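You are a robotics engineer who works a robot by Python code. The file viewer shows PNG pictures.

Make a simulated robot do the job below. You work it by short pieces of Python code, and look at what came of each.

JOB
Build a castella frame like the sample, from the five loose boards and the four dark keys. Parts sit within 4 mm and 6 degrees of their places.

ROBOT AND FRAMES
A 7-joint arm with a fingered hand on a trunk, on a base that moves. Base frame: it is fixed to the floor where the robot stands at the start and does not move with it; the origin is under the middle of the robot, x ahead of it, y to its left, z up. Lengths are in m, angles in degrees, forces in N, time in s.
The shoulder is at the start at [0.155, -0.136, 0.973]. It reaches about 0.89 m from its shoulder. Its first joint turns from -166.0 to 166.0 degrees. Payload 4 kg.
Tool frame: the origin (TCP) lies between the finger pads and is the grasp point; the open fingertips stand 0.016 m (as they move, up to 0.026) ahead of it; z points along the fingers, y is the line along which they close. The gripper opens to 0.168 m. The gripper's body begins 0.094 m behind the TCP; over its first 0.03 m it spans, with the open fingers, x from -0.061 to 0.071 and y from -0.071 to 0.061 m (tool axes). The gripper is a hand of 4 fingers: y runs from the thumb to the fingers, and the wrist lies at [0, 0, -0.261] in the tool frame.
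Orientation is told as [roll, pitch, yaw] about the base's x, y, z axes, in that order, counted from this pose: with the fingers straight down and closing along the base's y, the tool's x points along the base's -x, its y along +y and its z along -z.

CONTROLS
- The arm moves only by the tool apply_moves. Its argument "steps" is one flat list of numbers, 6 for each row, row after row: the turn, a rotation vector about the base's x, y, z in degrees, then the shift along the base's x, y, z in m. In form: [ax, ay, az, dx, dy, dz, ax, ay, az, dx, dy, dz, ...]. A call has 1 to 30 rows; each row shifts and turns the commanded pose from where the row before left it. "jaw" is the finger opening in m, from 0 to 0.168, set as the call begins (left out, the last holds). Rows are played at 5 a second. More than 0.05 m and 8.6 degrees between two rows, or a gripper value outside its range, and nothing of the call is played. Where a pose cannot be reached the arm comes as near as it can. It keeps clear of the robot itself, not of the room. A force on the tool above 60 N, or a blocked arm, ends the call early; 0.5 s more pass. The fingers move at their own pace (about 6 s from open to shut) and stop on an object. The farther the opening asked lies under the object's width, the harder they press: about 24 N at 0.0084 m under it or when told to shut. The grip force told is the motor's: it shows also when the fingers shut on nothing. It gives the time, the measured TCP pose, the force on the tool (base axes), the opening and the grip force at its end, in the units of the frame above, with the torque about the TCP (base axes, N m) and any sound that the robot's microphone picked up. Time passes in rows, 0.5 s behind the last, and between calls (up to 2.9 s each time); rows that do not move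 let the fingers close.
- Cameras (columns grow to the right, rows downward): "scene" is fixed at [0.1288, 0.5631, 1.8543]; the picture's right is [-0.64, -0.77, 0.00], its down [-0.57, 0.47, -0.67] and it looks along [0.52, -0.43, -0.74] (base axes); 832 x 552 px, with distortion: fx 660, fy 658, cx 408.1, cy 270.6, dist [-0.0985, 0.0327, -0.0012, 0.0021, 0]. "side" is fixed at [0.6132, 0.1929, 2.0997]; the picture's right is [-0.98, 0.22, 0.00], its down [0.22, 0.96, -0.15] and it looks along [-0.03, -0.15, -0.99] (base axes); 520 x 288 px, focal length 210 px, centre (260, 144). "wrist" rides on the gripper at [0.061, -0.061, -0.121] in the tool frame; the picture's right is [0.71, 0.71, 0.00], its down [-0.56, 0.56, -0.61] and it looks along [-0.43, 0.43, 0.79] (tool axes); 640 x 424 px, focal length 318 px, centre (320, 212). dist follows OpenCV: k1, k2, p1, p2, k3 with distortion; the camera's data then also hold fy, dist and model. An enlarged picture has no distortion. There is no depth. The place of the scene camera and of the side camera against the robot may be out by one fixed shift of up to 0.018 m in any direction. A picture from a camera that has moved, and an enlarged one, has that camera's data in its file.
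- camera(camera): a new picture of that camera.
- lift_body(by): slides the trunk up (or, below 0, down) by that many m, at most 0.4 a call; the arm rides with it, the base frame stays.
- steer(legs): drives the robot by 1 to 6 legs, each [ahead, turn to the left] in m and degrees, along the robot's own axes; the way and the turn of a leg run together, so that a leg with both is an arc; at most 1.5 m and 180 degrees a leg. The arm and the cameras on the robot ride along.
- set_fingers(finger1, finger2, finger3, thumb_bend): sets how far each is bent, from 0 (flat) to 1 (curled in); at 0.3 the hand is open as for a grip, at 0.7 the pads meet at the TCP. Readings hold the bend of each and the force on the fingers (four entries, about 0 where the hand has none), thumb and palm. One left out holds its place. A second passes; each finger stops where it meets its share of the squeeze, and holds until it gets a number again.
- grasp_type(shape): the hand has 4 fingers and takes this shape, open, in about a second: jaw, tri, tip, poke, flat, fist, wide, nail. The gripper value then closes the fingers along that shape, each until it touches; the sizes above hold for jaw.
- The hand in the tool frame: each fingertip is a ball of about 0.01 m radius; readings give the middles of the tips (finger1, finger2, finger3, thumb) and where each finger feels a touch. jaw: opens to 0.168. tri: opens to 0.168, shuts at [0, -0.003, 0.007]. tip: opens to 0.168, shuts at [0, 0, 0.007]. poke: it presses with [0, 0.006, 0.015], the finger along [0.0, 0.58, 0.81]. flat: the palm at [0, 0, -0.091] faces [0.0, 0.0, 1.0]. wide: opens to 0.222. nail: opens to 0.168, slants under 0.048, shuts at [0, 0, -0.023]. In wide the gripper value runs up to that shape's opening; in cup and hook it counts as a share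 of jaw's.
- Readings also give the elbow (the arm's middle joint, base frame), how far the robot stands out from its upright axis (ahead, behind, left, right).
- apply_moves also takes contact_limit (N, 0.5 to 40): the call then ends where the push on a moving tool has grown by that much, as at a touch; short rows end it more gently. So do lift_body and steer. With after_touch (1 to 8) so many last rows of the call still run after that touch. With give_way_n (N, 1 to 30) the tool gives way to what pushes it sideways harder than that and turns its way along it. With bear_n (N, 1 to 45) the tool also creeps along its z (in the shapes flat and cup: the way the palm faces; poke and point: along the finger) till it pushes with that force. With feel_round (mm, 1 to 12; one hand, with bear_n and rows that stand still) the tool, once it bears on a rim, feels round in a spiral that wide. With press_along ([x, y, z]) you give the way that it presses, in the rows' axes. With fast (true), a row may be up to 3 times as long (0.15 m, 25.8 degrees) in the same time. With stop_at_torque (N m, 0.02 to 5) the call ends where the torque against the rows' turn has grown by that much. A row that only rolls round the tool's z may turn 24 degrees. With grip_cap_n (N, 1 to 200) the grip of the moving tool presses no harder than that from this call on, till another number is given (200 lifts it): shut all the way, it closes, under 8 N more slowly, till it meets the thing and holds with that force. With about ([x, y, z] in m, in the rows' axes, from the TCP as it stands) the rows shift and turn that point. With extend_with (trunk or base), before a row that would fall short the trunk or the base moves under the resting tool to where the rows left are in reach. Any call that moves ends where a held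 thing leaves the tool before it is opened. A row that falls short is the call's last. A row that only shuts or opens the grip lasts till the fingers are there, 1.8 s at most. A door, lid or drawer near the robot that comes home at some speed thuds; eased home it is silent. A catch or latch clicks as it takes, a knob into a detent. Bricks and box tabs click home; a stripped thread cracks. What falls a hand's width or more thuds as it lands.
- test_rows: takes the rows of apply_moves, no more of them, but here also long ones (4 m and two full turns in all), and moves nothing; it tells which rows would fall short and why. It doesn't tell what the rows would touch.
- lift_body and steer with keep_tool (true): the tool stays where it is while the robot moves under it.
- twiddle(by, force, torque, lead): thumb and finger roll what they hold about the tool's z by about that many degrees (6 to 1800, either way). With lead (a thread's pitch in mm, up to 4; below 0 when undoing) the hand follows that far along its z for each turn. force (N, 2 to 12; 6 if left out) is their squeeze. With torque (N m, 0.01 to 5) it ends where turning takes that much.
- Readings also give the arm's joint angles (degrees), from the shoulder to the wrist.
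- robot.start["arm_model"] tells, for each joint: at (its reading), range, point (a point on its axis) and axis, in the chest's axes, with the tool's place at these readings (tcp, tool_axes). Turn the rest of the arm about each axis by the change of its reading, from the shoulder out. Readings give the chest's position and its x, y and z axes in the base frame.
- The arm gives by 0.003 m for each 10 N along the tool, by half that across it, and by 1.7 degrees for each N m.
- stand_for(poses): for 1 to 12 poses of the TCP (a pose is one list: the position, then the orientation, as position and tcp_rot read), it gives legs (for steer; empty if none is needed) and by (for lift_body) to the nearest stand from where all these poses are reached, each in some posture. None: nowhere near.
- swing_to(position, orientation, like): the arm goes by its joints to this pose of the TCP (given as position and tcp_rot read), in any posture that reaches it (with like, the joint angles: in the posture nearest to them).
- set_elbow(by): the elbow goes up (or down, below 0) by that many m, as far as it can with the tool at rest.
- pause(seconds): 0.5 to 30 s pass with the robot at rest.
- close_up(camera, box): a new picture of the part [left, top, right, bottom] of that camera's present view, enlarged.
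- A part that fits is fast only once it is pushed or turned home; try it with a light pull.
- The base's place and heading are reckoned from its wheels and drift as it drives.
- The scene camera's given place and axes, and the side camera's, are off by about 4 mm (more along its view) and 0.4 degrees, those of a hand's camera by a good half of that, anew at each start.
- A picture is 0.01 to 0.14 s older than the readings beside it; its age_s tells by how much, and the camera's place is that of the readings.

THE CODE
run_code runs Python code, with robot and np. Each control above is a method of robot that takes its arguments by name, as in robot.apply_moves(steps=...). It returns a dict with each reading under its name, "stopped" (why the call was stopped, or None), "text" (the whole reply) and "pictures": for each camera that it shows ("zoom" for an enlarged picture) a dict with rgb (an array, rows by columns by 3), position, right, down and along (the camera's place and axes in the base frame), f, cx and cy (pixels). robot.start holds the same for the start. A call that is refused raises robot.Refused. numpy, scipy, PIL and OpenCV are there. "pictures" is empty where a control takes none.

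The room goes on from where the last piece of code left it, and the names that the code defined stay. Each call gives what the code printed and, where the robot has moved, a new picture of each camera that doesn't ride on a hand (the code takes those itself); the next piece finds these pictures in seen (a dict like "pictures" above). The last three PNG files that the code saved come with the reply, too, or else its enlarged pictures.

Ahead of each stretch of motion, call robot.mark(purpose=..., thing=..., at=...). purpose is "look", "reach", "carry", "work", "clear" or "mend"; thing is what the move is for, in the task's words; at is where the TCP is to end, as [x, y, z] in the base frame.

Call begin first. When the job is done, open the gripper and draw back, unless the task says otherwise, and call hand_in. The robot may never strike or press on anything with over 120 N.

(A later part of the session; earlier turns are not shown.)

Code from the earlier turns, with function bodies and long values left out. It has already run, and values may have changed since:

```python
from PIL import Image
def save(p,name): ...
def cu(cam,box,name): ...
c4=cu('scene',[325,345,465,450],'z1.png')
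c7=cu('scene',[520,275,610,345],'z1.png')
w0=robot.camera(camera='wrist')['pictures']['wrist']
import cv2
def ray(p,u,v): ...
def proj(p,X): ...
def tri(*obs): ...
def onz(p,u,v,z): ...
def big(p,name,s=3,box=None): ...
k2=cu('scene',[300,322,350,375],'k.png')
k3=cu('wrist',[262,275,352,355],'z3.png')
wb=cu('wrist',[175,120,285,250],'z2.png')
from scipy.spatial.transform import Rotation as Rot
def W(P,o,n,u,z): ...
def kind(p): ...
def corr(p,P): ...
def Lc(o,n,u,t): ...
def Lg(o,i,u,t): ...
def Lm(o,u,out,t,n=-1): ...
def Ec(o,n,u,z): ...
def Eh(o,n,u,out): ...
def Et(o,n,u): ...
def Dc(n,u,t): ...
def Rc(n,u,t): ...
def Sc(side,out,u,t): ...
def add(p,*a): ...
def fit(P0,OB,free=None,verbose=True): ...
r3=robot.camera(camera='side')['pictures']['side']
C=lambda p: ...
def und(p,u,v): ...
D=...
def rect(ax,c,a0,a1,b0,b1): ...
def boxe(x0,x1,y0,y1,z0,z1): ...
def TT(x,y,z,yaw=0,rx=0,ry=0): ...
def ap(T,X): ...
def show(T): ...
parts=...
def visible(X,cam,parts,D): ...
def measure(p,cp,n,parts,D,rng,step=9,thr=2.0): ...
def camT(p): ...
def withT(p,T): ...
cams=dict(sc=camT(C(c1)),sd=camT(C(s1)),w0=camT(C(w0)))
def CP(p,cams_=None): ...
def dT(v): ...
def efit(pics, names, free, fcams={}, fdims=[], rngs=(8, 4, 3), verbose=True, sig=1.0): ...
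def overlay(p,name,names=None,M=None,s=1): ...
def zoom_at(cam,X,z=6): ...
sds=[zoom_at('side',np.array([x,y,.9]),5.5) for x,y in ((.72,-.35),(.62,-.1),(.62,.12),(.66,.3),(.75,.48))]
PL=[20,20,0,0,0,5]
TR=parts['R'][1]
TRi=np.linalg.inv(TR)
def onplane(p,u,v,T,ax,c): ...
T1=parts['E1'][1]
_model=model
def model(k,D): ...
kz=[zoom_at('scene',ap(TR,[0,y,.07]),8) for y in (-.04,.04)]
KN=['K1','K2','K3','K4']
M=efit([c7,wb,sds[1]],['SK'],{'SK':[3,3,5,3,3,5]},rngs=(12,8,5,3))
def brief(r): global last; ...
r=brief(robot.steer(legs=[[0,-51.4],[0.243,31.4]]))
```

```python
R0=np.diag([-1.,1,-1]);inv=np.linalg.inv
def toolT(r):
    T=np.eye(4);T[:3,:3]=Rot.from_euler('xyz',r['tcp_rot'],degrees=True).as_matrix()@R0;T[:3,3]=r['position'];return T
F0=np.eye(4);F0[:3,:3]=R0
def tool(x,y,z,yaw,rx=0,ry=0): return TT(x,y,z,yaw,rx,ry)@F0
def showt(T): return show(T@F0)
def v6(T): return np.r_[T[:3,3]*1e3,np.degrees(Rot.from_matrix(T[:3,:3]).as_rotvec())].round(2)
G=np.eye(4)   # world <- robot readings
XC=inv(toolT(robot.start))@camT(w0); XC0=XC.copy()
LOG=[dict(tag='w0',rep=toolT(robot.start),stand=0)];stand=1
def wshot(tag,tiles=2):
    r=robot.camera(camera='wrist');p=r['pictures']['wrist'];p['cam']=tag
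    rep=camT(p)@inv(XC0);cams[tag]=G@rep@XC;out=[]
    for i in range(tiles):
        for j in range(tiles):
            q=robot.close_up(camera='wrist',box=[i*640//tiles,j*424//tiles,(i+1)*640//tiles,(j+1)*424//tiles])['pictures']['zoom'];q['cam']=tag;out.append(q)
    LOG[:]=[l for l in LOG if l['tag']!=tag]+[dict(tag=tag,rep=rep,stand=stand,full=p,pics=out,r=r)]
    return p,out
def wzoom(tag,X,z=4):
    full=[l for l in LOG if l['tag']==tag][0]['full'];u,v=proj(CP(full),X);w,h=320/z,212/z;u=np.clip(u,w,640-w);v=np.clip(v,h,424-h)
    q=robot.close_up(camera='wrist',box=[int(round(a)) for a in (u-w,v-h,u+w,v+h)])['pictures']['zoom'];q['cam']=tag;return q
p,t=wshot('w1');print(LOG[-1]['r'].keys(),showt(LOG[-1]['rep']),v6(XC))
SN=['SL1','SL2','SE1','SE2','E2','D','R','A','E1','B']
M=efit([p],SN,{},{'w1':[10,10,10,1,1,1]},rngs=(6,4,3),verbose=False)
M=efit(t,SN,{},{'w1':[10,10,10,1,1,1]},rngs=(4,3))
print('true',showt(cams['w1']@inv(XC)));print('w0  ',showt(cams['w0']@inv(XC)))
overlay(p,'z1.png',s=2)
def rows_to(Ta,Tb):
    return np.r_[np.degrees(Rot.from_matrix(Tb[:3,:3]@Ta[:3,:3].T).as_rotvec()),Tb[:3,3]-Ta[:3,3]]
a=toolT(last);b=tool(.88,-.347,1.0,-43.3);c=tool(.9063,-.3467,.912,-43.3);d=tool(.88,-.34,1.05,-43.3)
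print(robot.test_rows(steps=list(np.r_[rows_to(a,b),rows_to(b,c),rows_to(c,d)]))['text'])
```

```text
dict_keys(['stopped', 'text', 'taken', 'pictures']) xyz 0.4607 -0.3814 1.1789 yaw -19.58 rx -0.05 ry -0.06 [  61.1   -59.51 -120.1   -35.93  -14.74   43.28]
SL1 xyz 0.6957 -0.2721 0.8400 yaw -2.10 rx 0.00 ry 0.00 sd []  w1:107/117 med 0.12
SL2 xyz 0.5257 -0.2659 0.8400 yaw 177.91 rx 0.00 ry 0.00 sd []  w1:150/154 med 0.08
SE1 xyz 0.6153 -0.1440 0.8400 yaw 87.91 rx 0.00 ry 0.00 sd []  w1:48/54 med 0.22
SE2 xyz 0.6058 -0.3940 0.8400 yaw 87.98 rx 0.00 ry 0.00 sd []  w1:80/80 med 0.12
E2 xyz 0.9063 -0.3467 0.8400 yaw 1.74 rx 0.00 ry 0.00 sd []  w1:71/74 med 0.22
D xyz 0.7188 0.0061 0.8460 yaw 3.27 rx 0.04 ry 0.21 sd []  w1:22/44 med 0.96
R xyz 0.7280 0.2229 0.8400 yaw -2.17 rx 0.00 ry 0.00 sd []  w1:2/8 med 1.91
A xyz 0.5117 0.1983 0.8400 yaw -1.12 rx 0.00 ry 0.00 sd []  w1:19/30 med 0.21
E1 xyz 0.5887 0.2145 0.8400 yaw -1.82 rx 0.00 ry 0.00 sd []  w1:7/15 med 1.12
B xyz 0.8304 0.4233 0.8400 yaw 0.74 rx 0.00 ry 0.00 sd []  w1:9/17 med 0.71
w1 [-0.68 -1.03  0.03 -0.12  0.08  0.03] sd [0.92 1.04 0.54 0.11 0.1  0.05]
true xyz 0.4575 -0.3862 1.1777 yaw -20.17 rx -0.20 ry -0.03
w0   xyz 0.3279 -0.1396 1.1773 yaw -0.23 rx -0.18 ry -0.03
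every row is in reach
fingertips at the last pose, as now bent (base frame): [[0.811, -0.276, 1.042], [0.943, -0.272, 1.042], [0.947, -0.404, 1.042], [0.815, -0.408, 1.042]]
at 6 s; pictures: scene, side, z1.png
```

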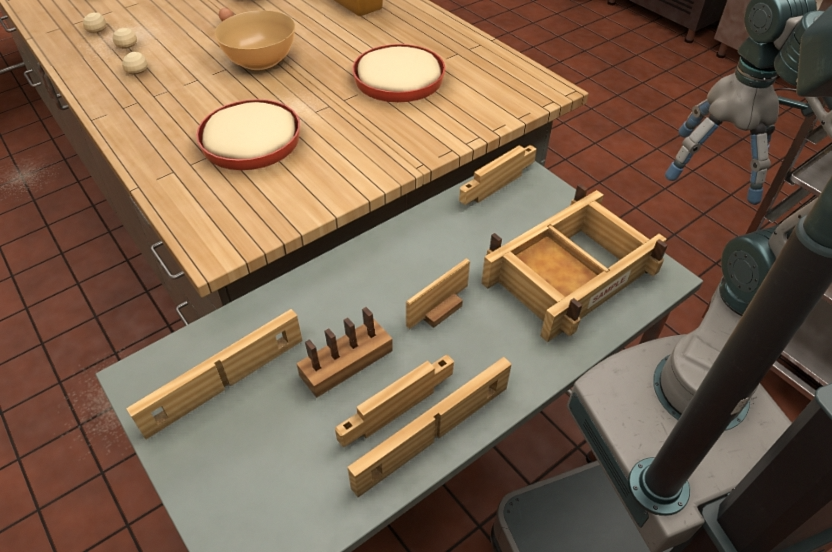

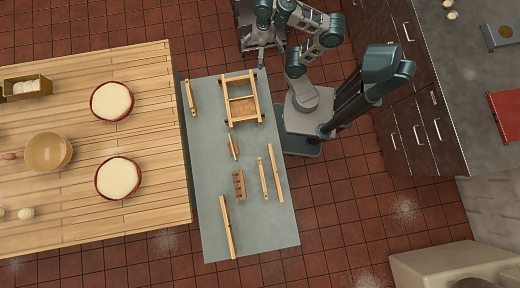

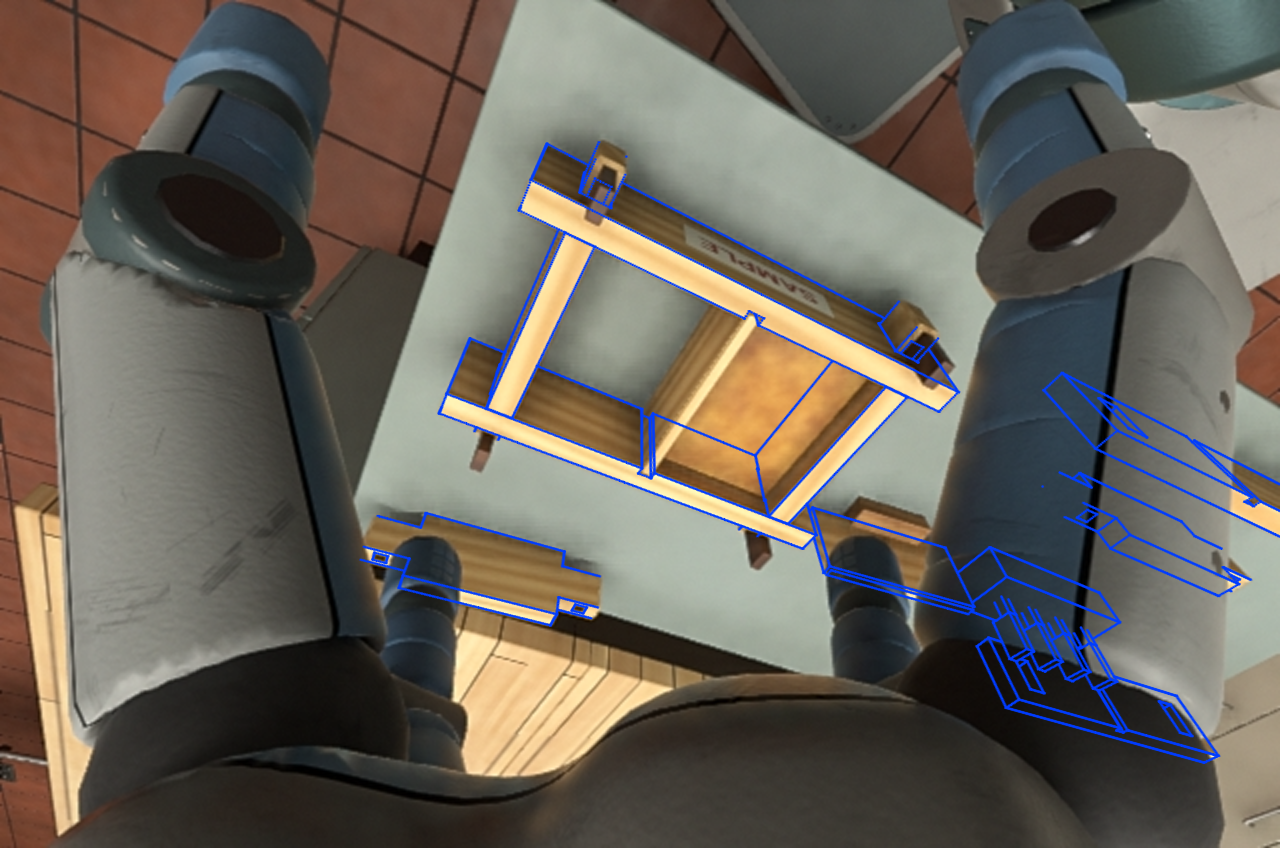

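```python
s_=np.sqrt(.5);al=np.array([-.614*s_,.614*s_,.7893]);al/=np.linalg.norm(al);rt=np.array([s_,s_,0])
XC0=np.eye(4);XC0[:3,:3]=np.stack([rt,np.cross(al,rt),al],1);XC0[:3,3]=[.061,-.061,-.121];XC=XC0.copy()
LOG[0]['rep']=camT(w0)@inv(XC0);LOG[1]['rep']=camT(LOG[1]['full'])@inv(XC0)
def yaw_of(T): return np.degrees(np.arctan2(T[1,0],T[0,0]))
def avgT(Ts):
    T=np.eye(4);T[:3,:3]=Rot.from_matrix([t[:3,:3] for t in Ts]).mean().as_matrix();T[:3,3]=np.mean([t[:3,3] for t in Ts],0);return T
def planarG(true,rep):
    g=TT(0,0,0,yaw_of(true@inv(rep)));g[:3,3]=true[:3,3]-g[:3,:3]@rep[:3,3];return g
rep=avgT([LOG[1]['rep'],toolT(last)]);G=planarG(cams['w1']@inv(XC),rep);print(show(G))
cur=G@rep   # my estimate of the commanded pose, world axes
cur=tool(*cur[:3,3],yaw_of(cur@F0));print(showt(cur))
def path(Ta,via,Tb,v=.035,w=7.,rot=(0,1),rad=.05,nmin=3):
    pts=[Ta[:3,3]]+[np.array(x,float) for x in via]+[Tb[:3,3]];Q=[pts[0]]
    for i in range(1,len(pts)-1):
        a,b,c=pts[i-1:i+2];la,lc=np.linalg.norm(a-b),np.linalg.norm(c-b);r_=rad[i-1] if np.ndim(rad) else rad
        ra=min(r_,la*(.95 if i==1 else .5));rc=min(r_,lc*(.95 if i==len(pts)-2 else .5));p0=b+(a-b)*ra/la;p2=b+(c-b)*rc/lc
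        Q+=[(1-t)**2*p0+2*t*(1-t)*b+t*t*p2 for t in np.linspace(0,1,12)]
    Q=np.array(Q+[pts[-1]]);s=np.r_[0,np.cumsum(np.linalg.norm(np.diff(Q,axis=0),axis=1)+1e-12)]
    rv=Rot.from_matrix(Tb[:3,:3]@Ta[:3,:3].T).as_rotvec()
    for n in range(nmin,200):
        sp=np.minimum(1,np.minimum(np.arange(n)+.6,np.arange(n)[::-1]+.5)/3);u=np.r_[0,np.cumsum(sp)]/sp.sum()
        X=np.stack([np.interp(u*s[-1],s,Q[:,k]) for k in range(3)],1);f=np.clip((u-rot[0])/(rot[1]-rot[0]),0,1)
        rows=np.c_[np.degrees(np.diff(f)[:,None]*rv),np.diff(X,axis=0)]
        if np.linalg.norm(rows[:,3:],axis=1).max()<=v and np.linalg.norm(rows[:,:3],axis=1).max()<=w: return rows
def torob(rows): return np.c_[rows[:,:3]@G[:3,:3],rows[:,3:]@G[:3,:3]]
def go(Tb,via=[],v=.035,w=7.,rot=(0,1),rad=.05,nmin=3,hold=0,test=False,**kw):
    global cur
    rows=torob(path(cur,via,Tb,v,w,rot,rad,nmin));rows=np.r_[rows,np.zeros((hold,6))]
    if test: print(len(rows),'rows:',robot.test_rows(steps=[float(x) for x in rows[:30].ravel()])['text']);return
    for i in range(0,len(rows),30):
        r=brief(robot.apply_moves(steps=[float(x) for x in rows[i:i+30].ravel()],**kw))
        if r['stopped']: cur=G@toolT(r);print('STOPPED',r['text']);return r
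    cur=Tb.copy();print('   read-cmd (mm,deg)',((G@toolT(r))[:3,3]-cur[:3,3]).round(4)*1e3,rows_to(cur,G@toolT(r))[:3].round(2));return r
robot.mark(purpose='reach',thing='far end board',at=[0.906,-0.347,0.915])
r=go(tool(.9063,-.3467,.962,1.74-45),via=[(.885,-.348,1.02)],jaw=.075,rot=(0,.8))
print(r['pictures'].keys(),r['fingertips'])
p,t=wshot('w2');print(showt(G@LOG[-1]['rep']))
M=efit([p],['E2'],{},{'w2':[10,10,10,1,1,1]},rngs=(10,6,4,3),verbose=False)
M=efit(t,['E2'],{},{'w2':[10,10,10,1,1,1]},rngs=(4,3))
print('true',showt(cams['w2']@inv(XC)))
overlay(p,'z1.png',s=2)
q=zoom_at('scene',np.array([.906,-.347,.93]),5);save(q,'z2.png')
q2=zoom_at('side',np.array([.906,-.347,.93]),5);big(q2,'z3.png',2)
```

```text
xyz 0.0003 0.0001 -0.0020 yaw -0.59 rx 0.00 ry 0.00
xyz 0.4578 -0.3845 1.1768 yaw -20.10 rx 0.00 ry 0.00
t 10.2 stop None pos [0.9094, -0.3369, 0.9662] rot [0.0, 0.0, -42.8] F [0.8, -0.1, 0.0] Tq [0.03, 0.02, -0.02] gap 0.0745 ff 0.1 [0.1, 0.0, 0.0, 0.1, 0.0, 0.0]
   q [10.2, -19.1, 52.8, 45.5, -0.5, 81.7, -57.3] trunk [-0.586, 0.004] base [0.1958, -0.1425, -19.7] elbow [0.627, -0.2849, 1.2312]
   read-cmd (mm,deg) [-0.2  0.6  2.2] [ 0.    0.   -0.13]
dict_keys([]) [[0.0477, -0.0006, 0.007], [0.0, 0.047, 0.0072], [-0.0473, -0.0004, 0.0067], [-0.0002, -0.047, 0.0063]]
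xyz 0.9045 -0.3459 0.9621 yaw -43.37 rx 0.03 ry 0.10
E2 xyz 0.9063 -0.3467 0.8400 yaw 1.74 rx 0.00 ry 0.00 sd []  w2:76/132 med 0.69
w2 [ 0.35 -0.15 -0.35 -0.04 -0.12  0.05] sd [2.84 1.21 1.11 0.37 0.74 0.2 ]
true xyz 0.9040 -0.3420 0.9587 yaw -43.49 rx 0.04 ry 0.20
at 10 s; pictures: scene, side, z1.png, z2.png, z3.png
```

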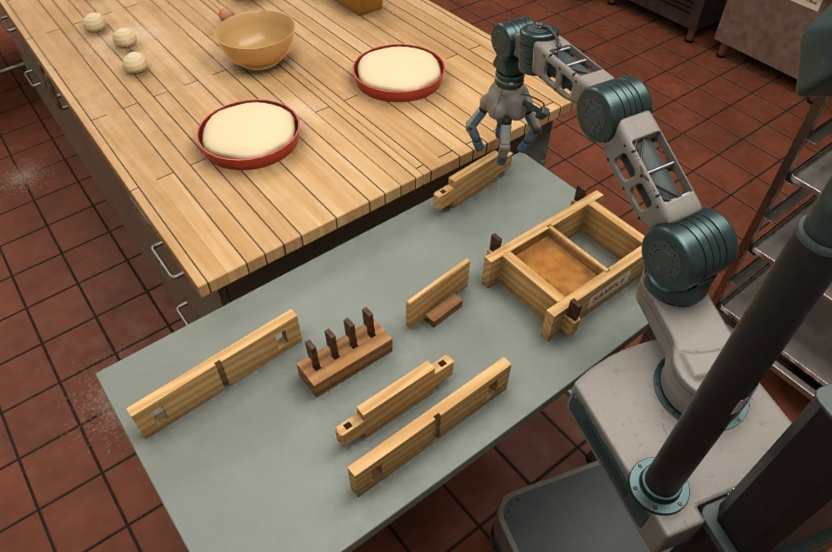

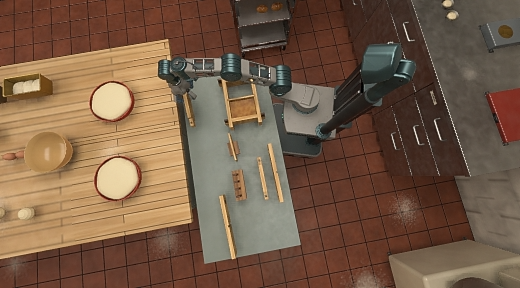

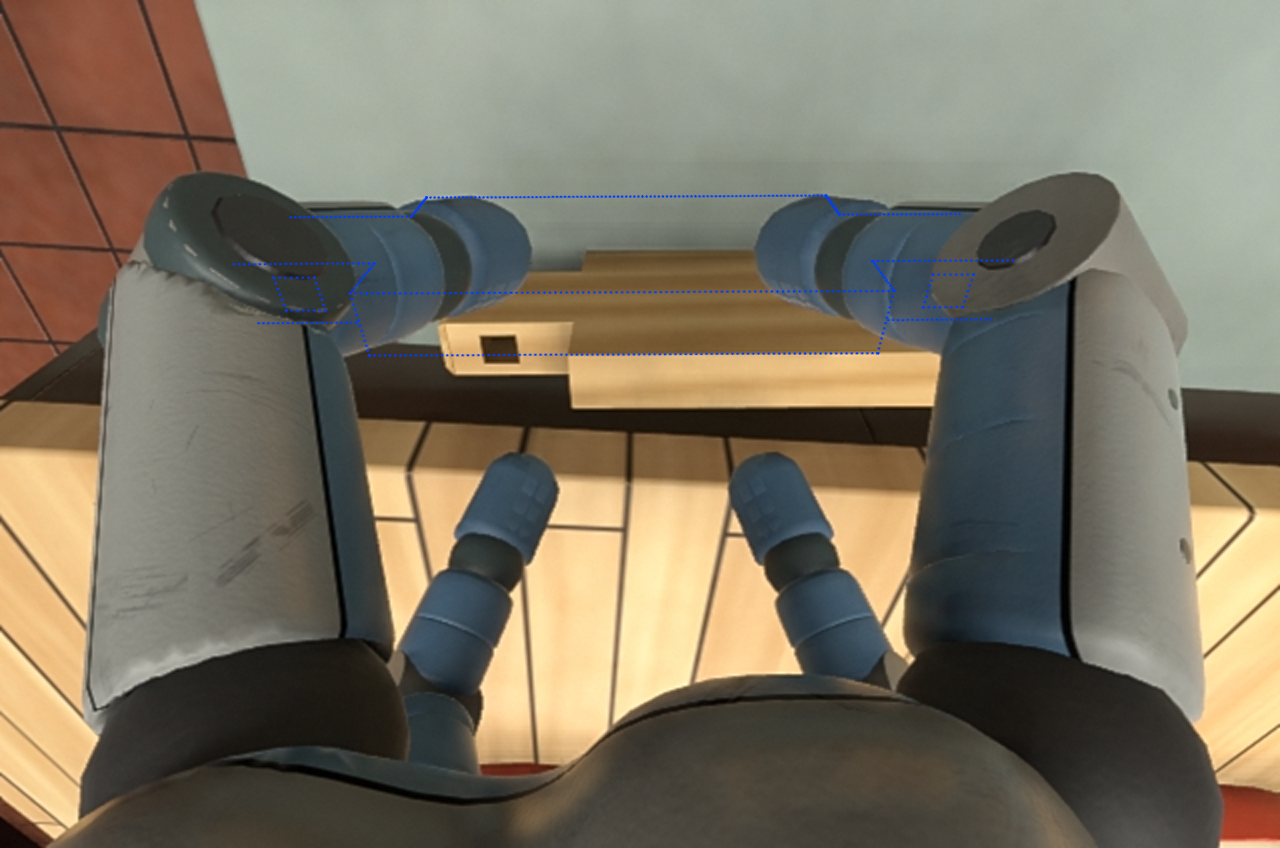

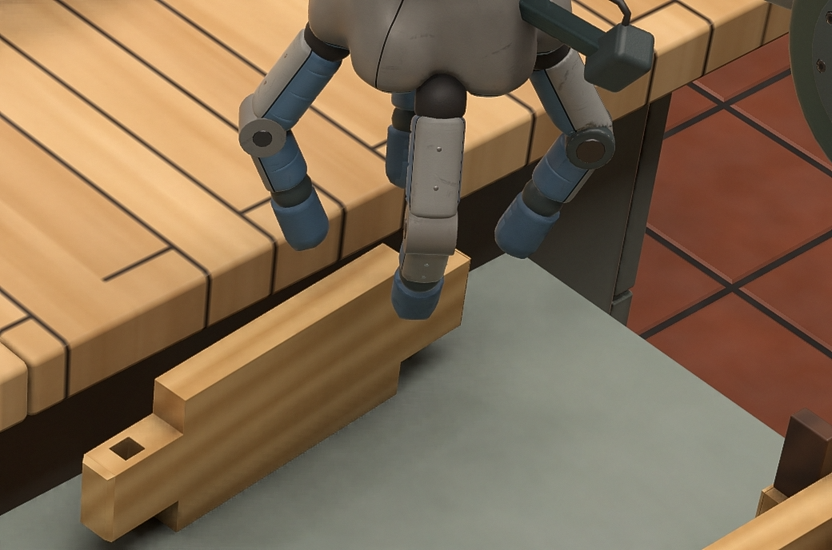

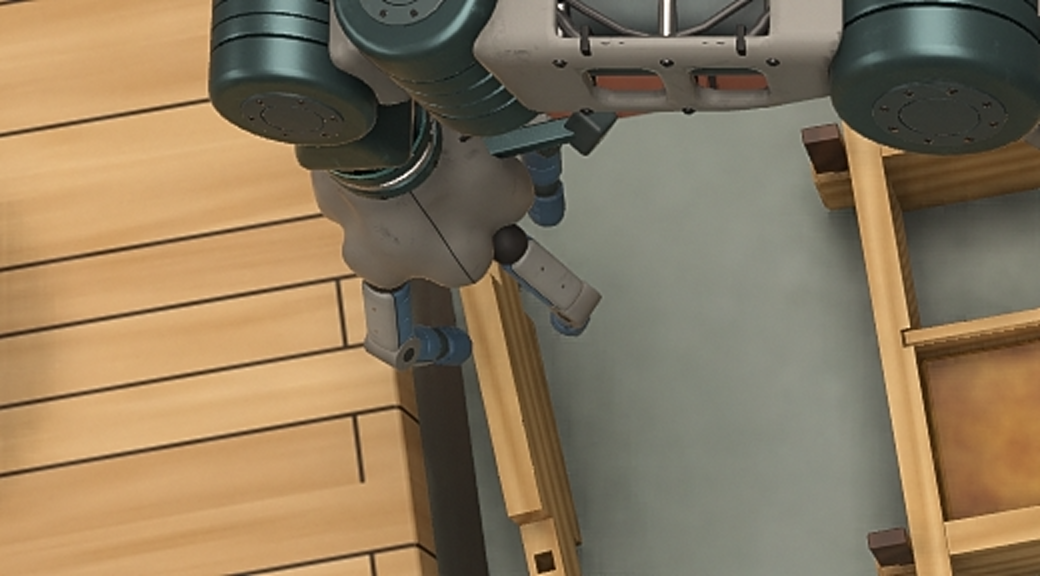

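```python
a=onz(CP(q),155,378,.92);b=onz(CP(q),186,402,.92);c=onz(CP(q),398,395,.84);d=onz(CP(q),178,531,.84);print(a,b,c,d)
yw=np.degrees(np.arctan2(-(d-c)[0],(d-c)[1]));parts['E2'][1]=TT(*((c+d)/2),yw)@TT(.01,0,0)
M=efit([q,q2],['E2'],{'E2':PL},rngs=(10,6,4,3))
cams['w2']=G@LOG[-1]['rep']@XC
efit([p],['E2'],{},{'w2':[10,10,10,1,1,1]},rngs=(8,6,4,3),verbose=False)
M=efit(t,['E2'],{},{'w2':[10,10,10,1,1,1]},rngs=(4,3))
print('true',showt(cams['w2']@inv(XC)))
overlay(p,'z1.png',s=2)
def check(names,rngs=(6,4,3),zs=4,free=None):
    pics=[zoom_at(c,ap(parts[n][1],[0,0,.04]),zs) for n in names for c in ('scene','side')]
    old={n:parts[n][1].copy() for n in names}
    M=efit(pics,names,{n:free or PL for n in names},rngs=rngs)
    for n in names: print('  moved',n,v6(inv(old[n])@parts[n][1]))
    return pics,M
check(['A','B','E1','D','R']);
for uv in ((205,275),(65,345),(645,50)): print('bench',onz(CP(q),*uv,.90))
```

```text
[ 0.937  -0.2156  0.92  ] [ 0.9159 -0.2151  0.92  ] [ 0.9214 -0.3653  0.84  ] [ 0.9173 -0.2172  0.84  ]
E2 xyz 0.9295 -0.2901 0.8400 yaw 2.06 rx 0.00 ry 0.00 sd [0.13 0.31 0.11]  sc:156/165 med 0.11 sd:51/52 med 0.07
E2 xyz 0.9295 -0.2901 0.8400 yaw 2.06 rx 0.00 ry 0.00 sd []  w2:159/169 med 0.09
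w2 [ 0.19 -0.02 -0.35 -0.03 -0.06 -0.01] sd [1.87 0.79 1.12 0.23 0.47 0.1 ]
true xyz 0.9071 -0.3439 0.9625 yaw -43.32 rx -0.12 ry 0.19
A xyz 0.5117 0.1983 0.8400 yaw -1.13 rx 0.00 ry 0.00 sd [0.05 0.12 0.03]  sc:655/656 med 0.07 sd:293/301 med 0.07
B xyz 0.8304 0.4233 0.8400 yaw 0.73 rx 0.00 ry 0.00 sd [0.07 0.11 0.04]  sc:524/528 med 0.06 sd:167/172 med 0.10
E1 xyz 0.5886 0.2145 0.8400 yaw -1.82 rx 0.00 ry 0.00 sd [0.05 0.13 0.05]  sc:568/570 med 0.08 sd:209/209 med 0.09
D xyz 0.7187 0.0060 0.8460 yaw 3.26 rx 0.04 ry 0.21 sd [0.11 0.25 0.11]  sc:222/243 med 0.07 sd:165/165 med 0.43
R xyz 0.7280 0.2228 0.8400 yaw -2.15 rx 0.00 ry 0.00 sd [0.08 0.11 0.09]  sc:429/433 med 0.07 sd:147/177 med 0.08
  moved A [-0.07 -0.03  0.    0.    0.   -0.  ]
  moved B [-0.05 -0.07  0.    0.    0.   -0.01]
  moved E1 [-0.06 -0.06  0.    0.    0.    0.01]
  moved D [-0.12 -0.07 -0.    0.   -0.   -0.01]
  moved R [-0.05 -0.07  0.    0.    0.    0.03]
bench [ 0.9956 -0.3015  0.9   ]
bench [ 0.9987 -0.216   0.9   ]
bench [ 0.9881 -0.6015  0.9   ]
at 10 s; pictures: z1.png
```

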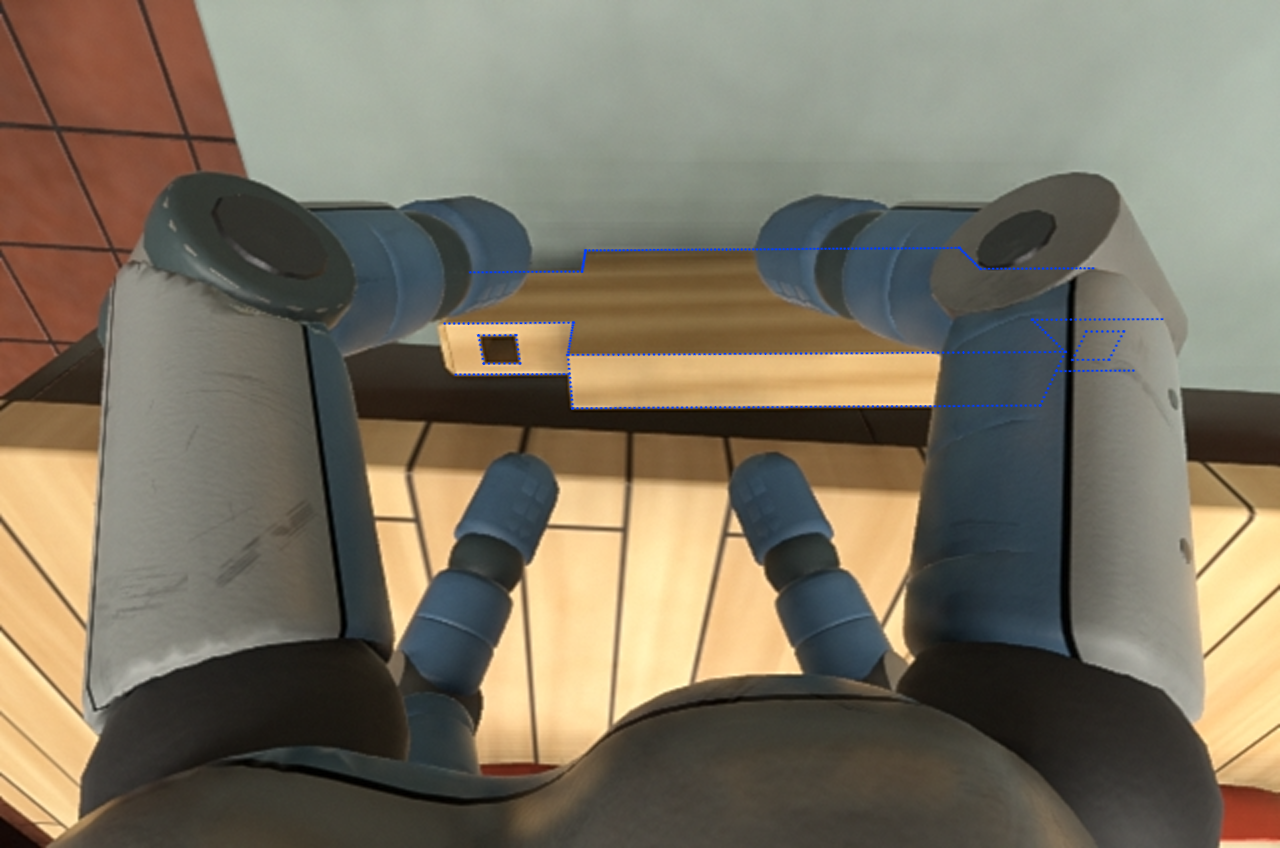

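```python
def tipview(p,r,name,s=1):
    im=cv2.resize(np.asarray(p['rgb']).astype(np.uint8),None,fx=s,fy=s,interpolation=cv2.INTER_CUBIC).copy();cp=withT(p,XC)
    for X in r:
        u,v=proj(cp,X)*s-.5;rad=s*p['f']*.01/((np.array(X)-cp['position'])@cp['along'])
        cv2.circle(im,(int(u*16),int(v*16)),int(rad*16),(255,0,0),1,cv2.LINE_AA,4)
    Image.fromarray(im).save(name)
wz=wzoom('w2',ap(cur,[0,0,.007]),2.3);rr=.0475
tipview(wz,[[rr,0,.007],[0,rr,.007],[-rr,0,.007],[0,-rr,.007]],'z2.png',2)
cur=tool(.9066,-.3445,.9625,-43.3)
r=go(tool(.9295,-.2901,.898,2.06-45),via=[(.9295,-.2901,.955)],v=.015,rad=.025,jaw=.058)
p,t=wshot('w3');print(showt(G@LOG[-1]['rep']))
pics,M=check(['E2'],zs=5)
efit([p],['E2'],{},{'w3':[10,10,10,.3,.3,.3]},rngs=(8,6,4,3),verbose=False)
M=efit(t,['E2'],{},{'w3':[10,10,10,1,1,1]},rngs=(4,3))
print('true',showt(cams['w3']@inv(XC)))
overlay(p,'z1.png',s=2);
```

```text
t 12.7 stop None pos [0.9318, -0.2825, 0.9004] rot [-0.1, 0.1, -42.3] F [-0.5, 0.4, -0.3] Tq [0.04, 0.02, -0.03] gap 0.0565 ff 0.0 [0.0, 0.0, 0.0, 0.0, 0.0, 0.1]
   q [7.9, -22.5, 59.9, 45.3, 0.0, 74.9, -52.6] trunk [-0.586, 0.004] base [0.1958, -0.1425, -19.7] elbow [0.6482, -0.2575, 1.2024]
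   read-cmd (mm,deg) [-0.4 -1.9  0.4] [-0.01  0.14  0.05]
xyz 0.9270 -0.2917 0.8963 yaw -42.89 rx -0.09 ry 0.12
E2 xyz 0.9294 -0.2901 0.8400 yaw 2.05 rx 0.00 ry 0.00 sd [0.14 0.31 0.12]  sc:146/158 med 0.10 sd:33/48 med 0.28
  moved E2 [-0.09  0.05  0.    0.    0.   -0.01]
E2 xyz 0.9294 -0.2901 0.8400 yaw 2.05 rx 0.00 ry 0.00 sd []  w3:93/113 med 0.13
w3 [ 0.8   0.11 -0.07  0.03 -0.08 -0.03] sd [2.25 1.14 1.16 0.42 0.54 0.08]
true xyz 0.9281 -0.2909 0.8980 yaw -42.87 rx -0.23 ry 0.11
at 13 s; pictures: scene, side, z2.png, z1.png
```

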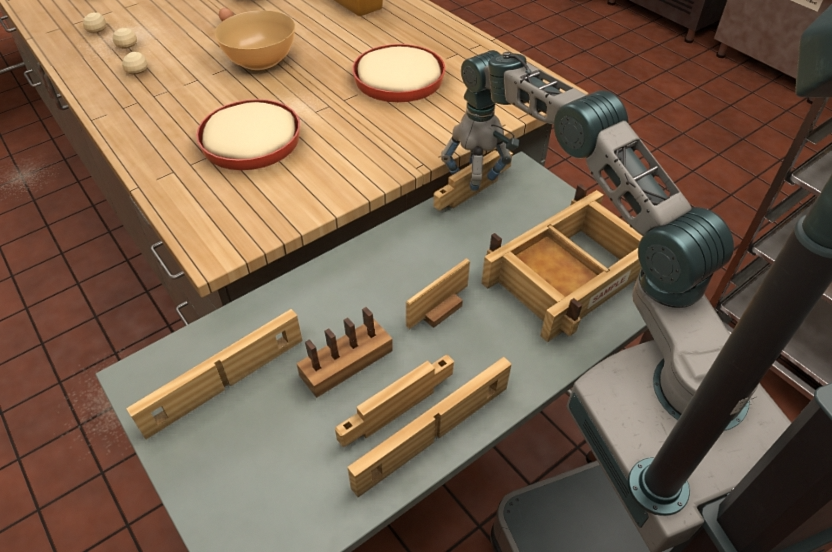

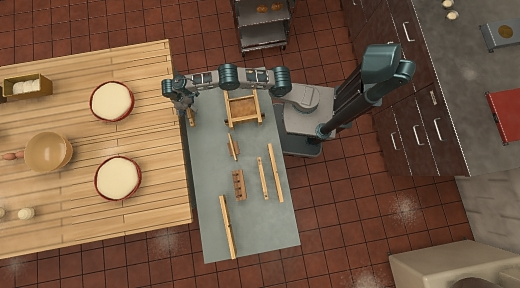

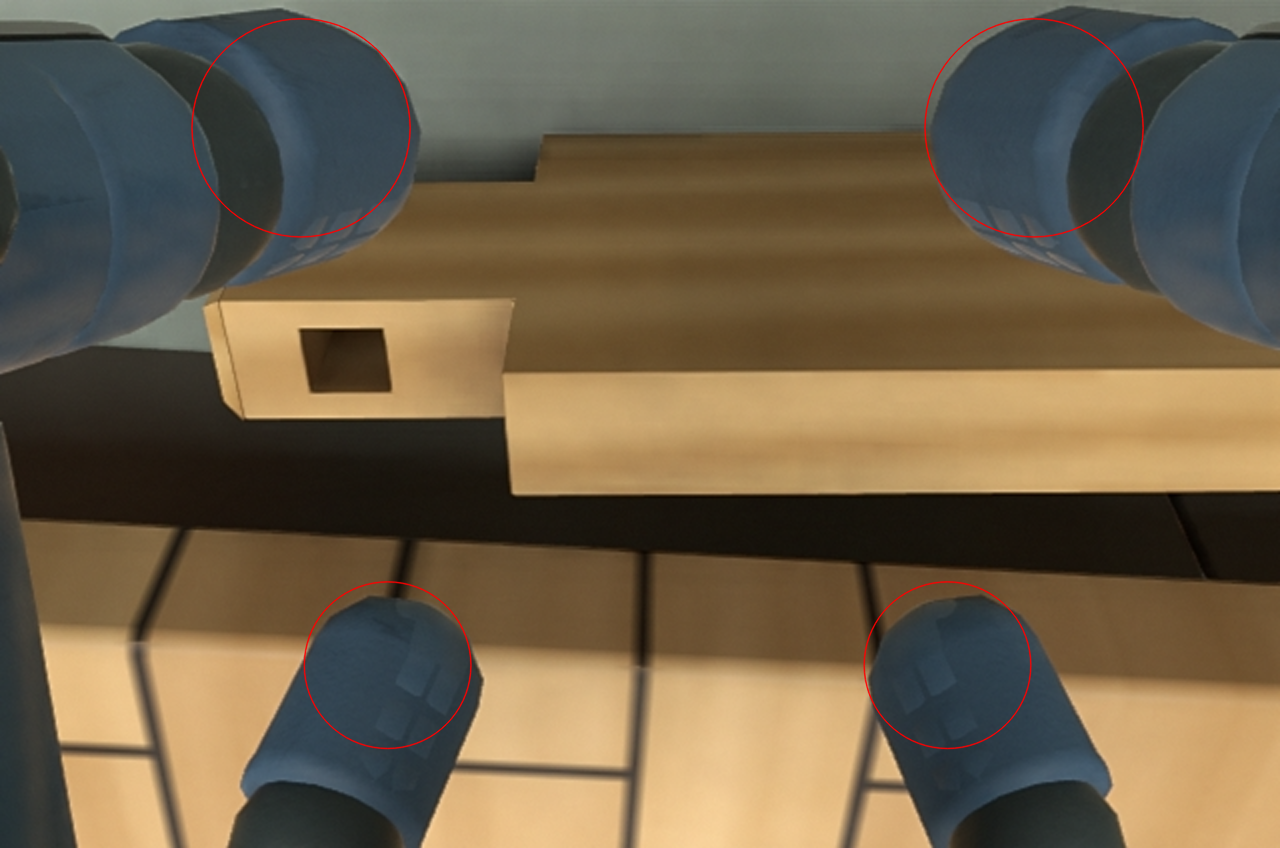

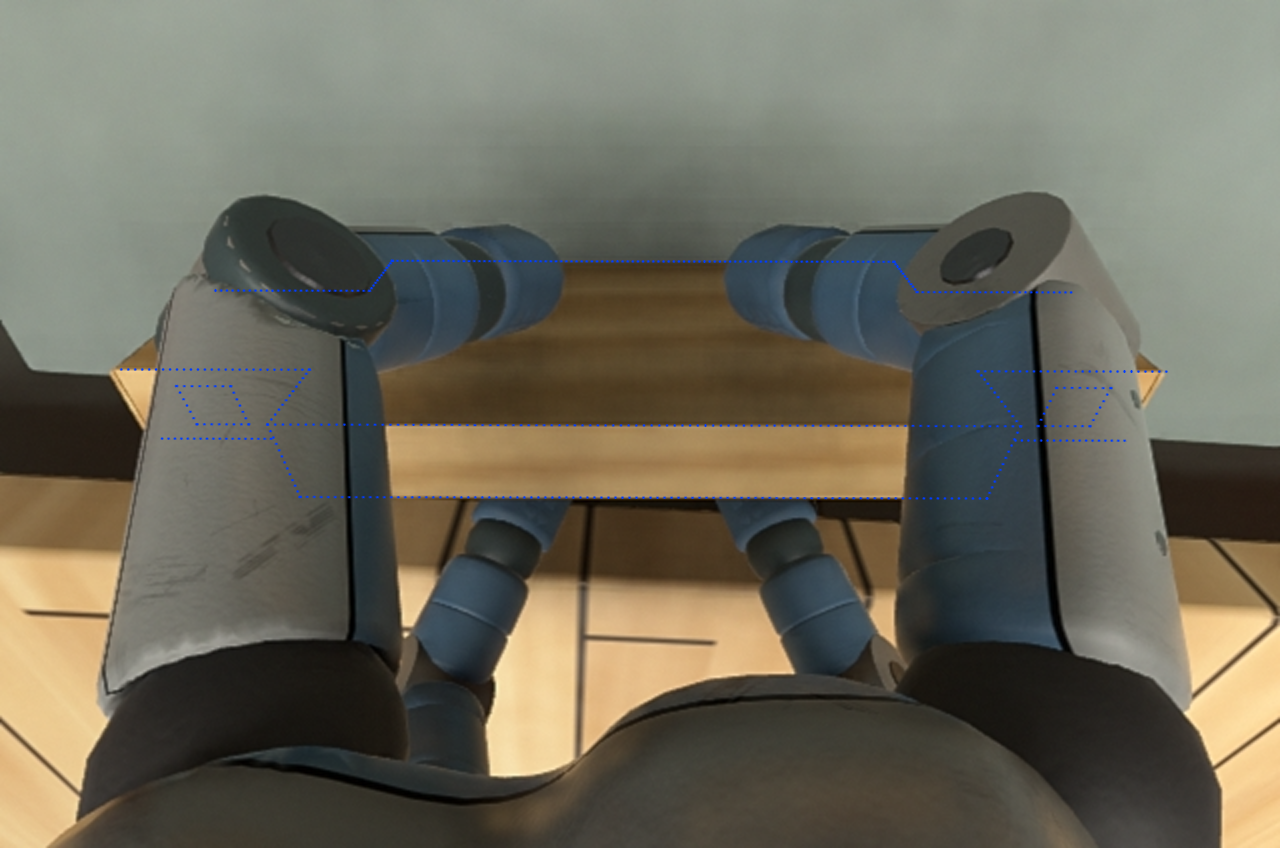

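```python
def nudge(d,rot=(0,0,0),n=1,hold=0,**kw):
    global cur
    rows=np.r_[np.tile(np.r_[rot,d]/n,(n,1)),np.zeros((hold,6))]
    r=brief(robot.apply_moves(steps=[float(x) for x in torob(rows).ravel()],**kw))
    if r['stopped']: cur=G@toolT(r);print(r['text'])
    else: cur=cur.copy();cur[:3,3]+=d;cur[:3,:3]=Rot.from_rotvec(np.radians(rot)).as_matrix()@cur[:3,:3]
    return r
r=nudge([.001,0,0],hold=6,jaw=.026);print(r['text'])
p,t=wshot('w4');print(showt(G@LOG[-1]['rep']))
FULL=[10,10,10,3,3,3]
pics,M=check(['E2'],zs=5,free=[5,5,.5,.3,3,3])
overlay(pics[0],'z1.png',['E2']);overlay(p,'z2.png',s=2);
```

```text
t 14.2 stop None pos [0.9318, -0.2823, 0.8984] rot [-0.1, 0.1, -42.3] F [-0.5, 0.0, 0.0] Tq [-0.05, 0.04, -0.02] gap 0.032 ff 17.1 [13.3, 14.1, 14.4, 0.0, 15.0, 0.1]
   q [7.7, -22.2, 60.2, 45.0, 0.0, 75.0, -52.7] trunk [-0.586, 0.004] base [0.1958, -0.1425, -19.7] elbow [0.6479, -0.2597, 1.2016]
clock: 14.2
position: [0.9318, -0.2823, 0.8984]
tcp_rot: [-0.1, 0.1, -42.3]
wrist_force: [-0.5, 0.0, 0.0]
mean force: [0.02, -0.31, -0.08]
ft_torque: [-0.05, 0.04, -0.02]
finger_gap: 0.032
finger_force: 17.1
shape: jaw
bend: [0.64, 0.63, 0.63, 0.63]
finger forces: [13.3, 14.1, 14.4, 0.0, 15.0, 0.1]
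fingertips: [[0.0233, -0.0001, 0.0054], [-0.0003, 0.0237, 0.0068], [-0.0235, 0.0003, 0.0061], [-0.0007, -0.0231, 0.0063]]
touch: [[0.0181, 0.0047, 0.005], [0.005, 0.0192, 0.0062], [-0.0191, -0.0052, 0.006], [-0.0056, -0.0179, 0.0065]]
joint angles: [7.7, -22.2, 60.2, 45.0, 0.0, 75.0, -52.7]
elbow: [0.6479, -0.2597, 1.2016]
joints allow a turn about the tool's z of: [230.0, -120.0]
trunk travel left (down, up): [-0.586, 0.004]
robot x, y, heading: [0.1958, -0.1425, -19.7]
stands out: [0.811, 0.255, 0.267, 0.267]
chest position: [0.1985, -0.1396, 1.1009]
chest axes: [[0.9425, -0.3343, -0.0002], [0.3343, 0.9425, -0.0001], [0.0002, 0.0, 1.0]]
xyz 0.9286 -0.2909 0.8963 yaw -42.92 rx 0.01 ry 0.06
E2 xyz 0.9304 -0.2906 0.8401 yaw 2.37 rx 0.12 ry 0.33 sd [0.46 0.63 0.47 0.21 0.28 0.2 ]  sc:139/155 med 0.14 sd:31/47 med 0.65
  moved E2 [ 1.   -0.59  0.11  0.12  0.33  0.33]
at 14 s; pictures: scene, side, z1.png, z2.png
```

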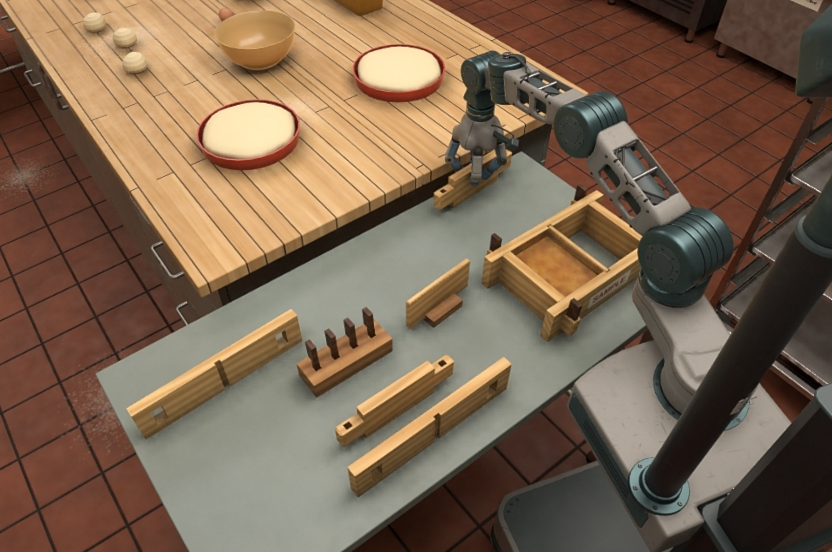

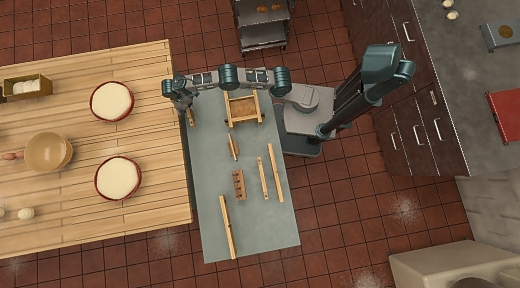

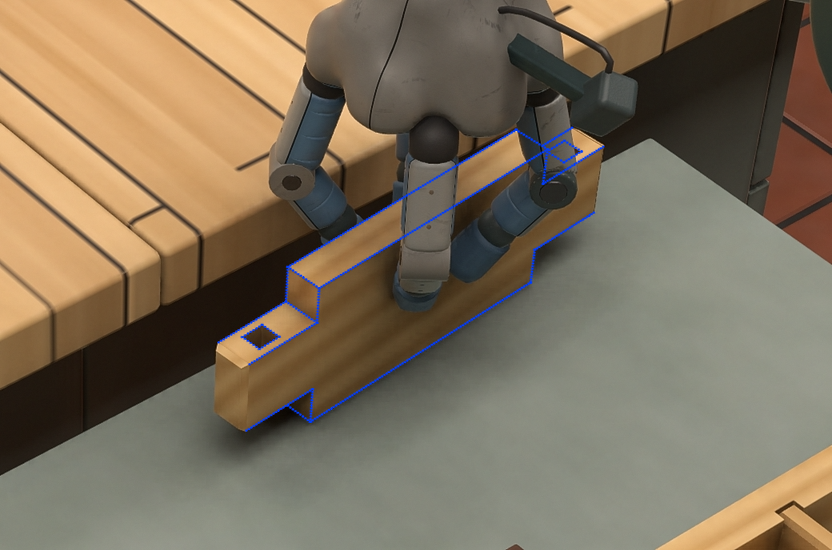

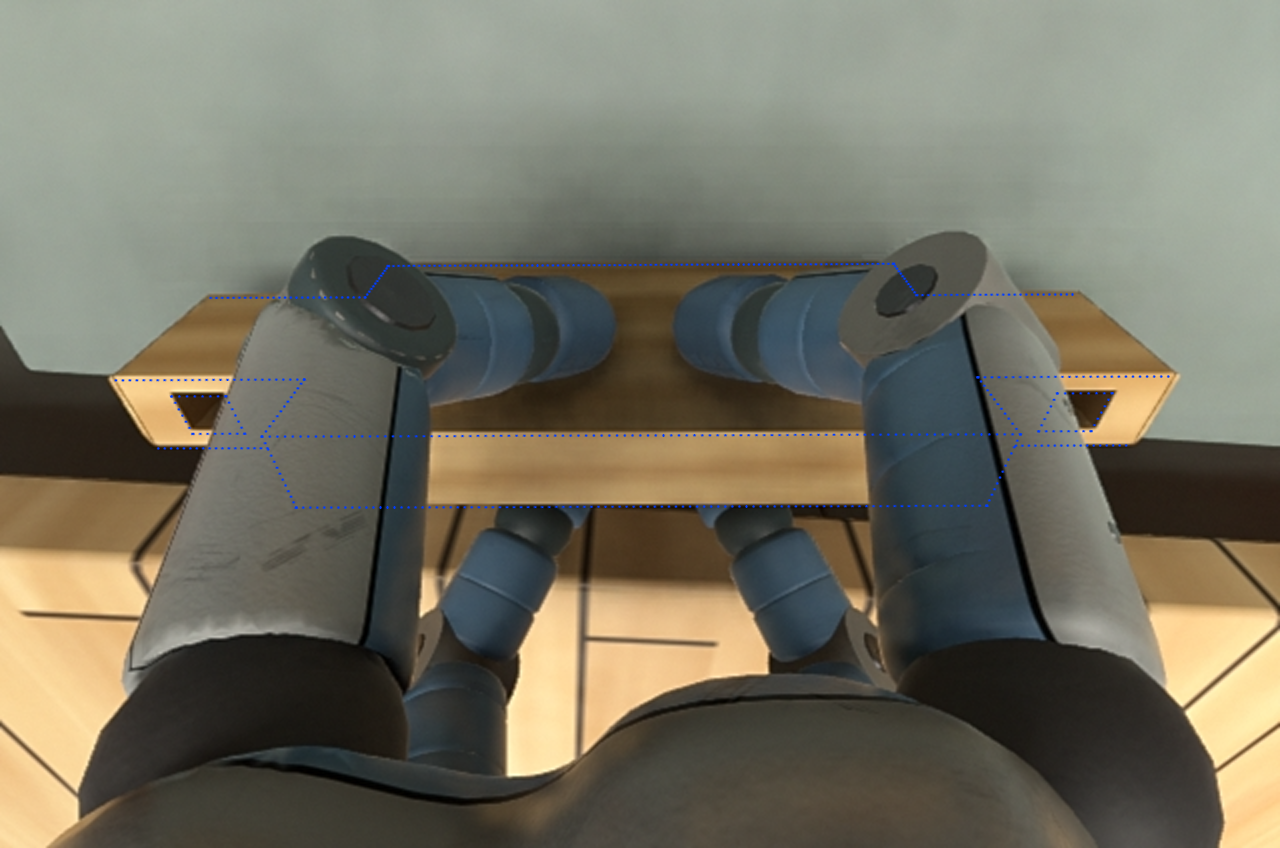

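```python
_measure=measure
def measure(p,cp,n,parts,D,rng,step=9,thr=2.0):
    m=_measure(p,cp,n,parts,D,rng,step,thr)
    if m is None: return None
    im=p['fl'];s=[]
    for sg in (-3,3):
        g=(m['uv']+sg*m['nr']-.5).astype(np.float32);c=cv2.remap(im,g[:,:1],g[:,1:],cv2.INTER_LINEAR,borderMode=cv2.BORDER_REPLICATE)[:,0]
        s.append((c[:,0]-c[:,2])/(c[:,0]+c[:,2]+1))
    ok=(np.maximum(*s)>(.06 if parts[n][0]=='K' else .18))&(np.minimum(*s)>-.1)
    if not ok.any(): return None
    return {k:(v[ok] if isinstance(v,np.ndarray) else v) for k,v in m.items()}
def polymask(polys):
    m=np.ones((848,1280),np.uint8)
    for q in polys: cv2.fillPoly(m,[np.array(q,np.int32)],0)
    return cv2.erode(m,np.ones((13,13),np.uint8))
PALM=[(0,848),(80,800),(125,680),(360,640),(410,690),(620,720),(700,680),(830,675),(900,640),(1160,670),(1225,760),(1225,848)]
MB=polymask([PALM,[(122,690),(250,320),(290,290),(305,250),(350,234),(430,272),(580,275),(615,315),(600,365),(430,405),(420,650),(380,700)],
  [(1165,690),(1060,370),(1010,280),(985,238),(945,230),(880,262),(710,275),(673,315),(690,365),(863,402),(875,660),(900,700)]])
def setmask(tag,pics,mask):
    full=[l for l in LOG if l['tag']==tag][0]['full']
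    def occ(X,cp):
        uv=(proj(dict(cp,f=full['f'],cx=full['cx'],cy=full['cy']),X)*2).astype(int)
        return mask[uv[:,1].clip(0,847),uv[:,0].clip(0,1279)]>0
    for q in pics: q['occ']=occ
setmask('w4',[p]+t,MB)
efit([p],['E2'],{},{'w4':[10,10,10,.3,.3,.3]},rngs=(4,3),verbose=False)
M=efit(t+pics,['E2'],{'E2':[5,5,.2,.1,3,3]},{'w4':[10,10,10,1,1,1]},rngs=(4,3))
print('true',showt(cams['w4']@inv(XC)))
def inhand(n,tag): return inv(cams[tag]@inv(XC)@F0@TT(0,0,0,45))@parts[n][1]
print('in hand',show(inhand('E2','w4')));HC=inv(cams['w4'])@parts['E2'][1]
robot.mark(purpose='carry',thing='far end board',at=[0.765,0.48,0.898])
Tb=tool(.745,.125,1.03,-47)
go(Tb,via=[(.915,-.29,1.03)],rad=.09,test=True)
```

```text
E2 xyz 0.9304 -0.2906 0.8401 yaw 2.39 rx 0.13 ry 0.33 sd [0.33 0.41 0.2  0.1  0.27 0.15]  sc:128/136 med 0.13 sd:24/26 med 0.57 w4:185/185 med 0.16
w4 [ 1.12  0.07  0.12  0.02 -0.27 -0.03] sd [1.79 0.78 0.43 0.3  0.45 0.11]
true xyz 0.9298 -0.2909 0.8959 yaw -43.01 rx -0.25 ry -0.07
in hand xyz 0.0008 0.0005 -0.0558 yaw 0.41 rx 0.36 ry 0.20
19 rows: every row is in reach
fingertips at the last pose, as now bent (base frame): [[0.726, 0.146, 1.027], [0.76, 0.146, 1.026], [0.759, 0.112, 1.026], [0.726, 0.114, 1.026]]
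at 14 s; pictures: scene, side
```

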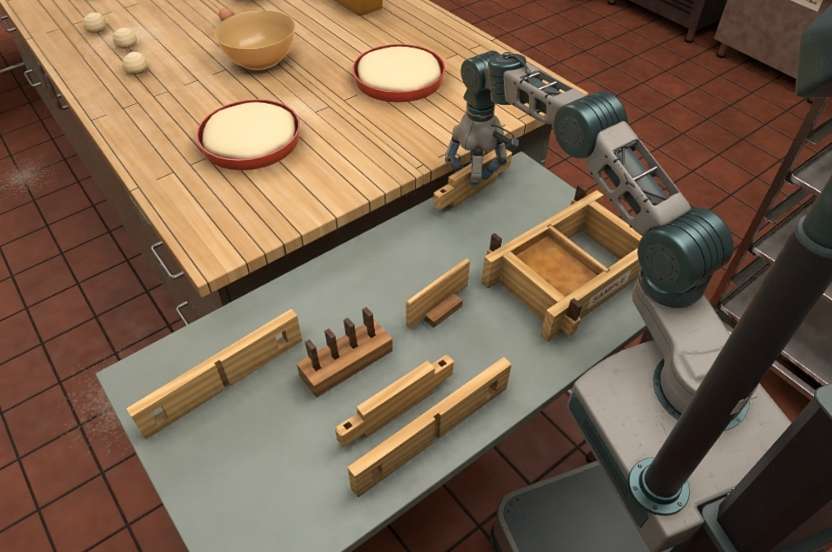

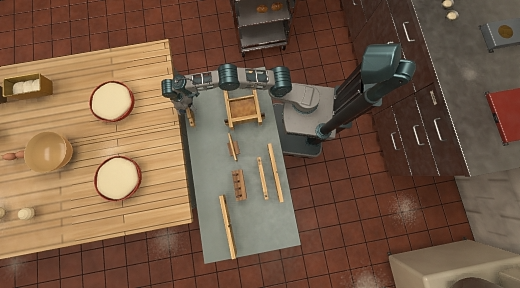

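```python
r=go(Tb,via=[(.915,-.29,1.03)],rad=.09)
p,t=wshot('w5');setmask('w5',[p]+t,MB);print(showt(G@LOG[-1]['rep']))
parts['E2'][1]=cams['w5']@HC
ST=['A','B','E1','D','R','SL1','SE1']
efit([p],ST,{},{'w5':[10,10,10,.3,.3,.3]},rngs=(6,4,3),verbose=False)
M=efit(t,ST,{},{'w5':[10,10,10,1,1,1]},rngs=(4,3))
print('true',showt(cams['w5']@inv(XC)))
parts['E2'][1]=cams['w5']@HC
M=efit(t,['E2'],{'E2':[2,2,2,1,1,1]},rngs=(6,4,3));print('in hand',show(inhand('E2','w5')))
overlay(p,'z1.png',s=2);
q=zoom_at('side',np.array([.3,-.15,.9]),2.2);big(q,'z2.png',2)
```

```text
t 18.5 stop None pos [0.7418, 0.1287, 1.0308] rot [-0.2, -0.1, -46.3] F [-0.9, 0.0, -1.9] Tq [-0.01, -0.02, -0.03] gap 0.0325 ff 18.2 [14.7, 15.6, 16.5, 0.0, 17.4, 0.0]
   q [-11.7, -52.1, 29.6, 71.7, 0.6, 78.8, 0.0] trunk [-0.586, 0.004] base [0.1958, -0.1425, -19.7] elbow [0.5337, -0.0715, 1.3135]
   read-cmd (mm,deg) [-1.6 -3.8 -1.2] [-0.21  0.08  0.11]
xyz 0.7422 0.1223 1.0277 yaw -46.89 rx -0.06 ry -0.11
A xyz 0.5117 0.1983 0.8400 yaw -1.13 rx 0.00 ry 0.00 sd [] 
B xyz 0.8304 0.4233 0.8400 yaw 0.73 rx 0.00 ry 0.00 sd []  w5:49/58 med 0.11
E1 xyz 0.5886 0.2145 0.8400 yaw -1.82 rx 0.00 ry 0.00 sd [] 
D xyz 0.7187 0.0060 0.8460 yaw 3.26 rx 0.04 ry 0.21 sd []  w5:204/269 med 0.16
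R xyz 0.7280 0.2228 0.8400 yaw -2.15 rx 0.00 ry 0.00 sd []  w5:168/168 med 0.13
SL1 xyz 0.6957 -0.2721 0.8400 yaw -2.10 rx 0.00 ry 0.00 sd []  w5:39/40 med 0.19
SE1 xyz 0.6153 -0.1440 0.8400 yaw 87.91 rx 0.00 ry 0.00 sd []  w5:13/15 med 0.09
w5 [ 0.05  0.05 -0.03  0.01 -0.01 -0.01] sd [0.44 0.45 0.32 0.11 0.06 0.04]
true xyz 0.7417 0.1237 1.0291 yaw -46.84 rx -0.20 ry -0.12
E2 xyz 0.7427 0.1239 0.9733 yaw -1.32 rx 0.04 ry -0.12 sd [0.17 0.36 0.27 0.35 0.15 0.24]  w5:151/151 med 0.11
in hand xyz 0.0011 0.0005 -0.0557 yaw 0.52 rx 0.26 ry -0.19
at 18 s; pictures: scene, side, z1.png, z2.png
```

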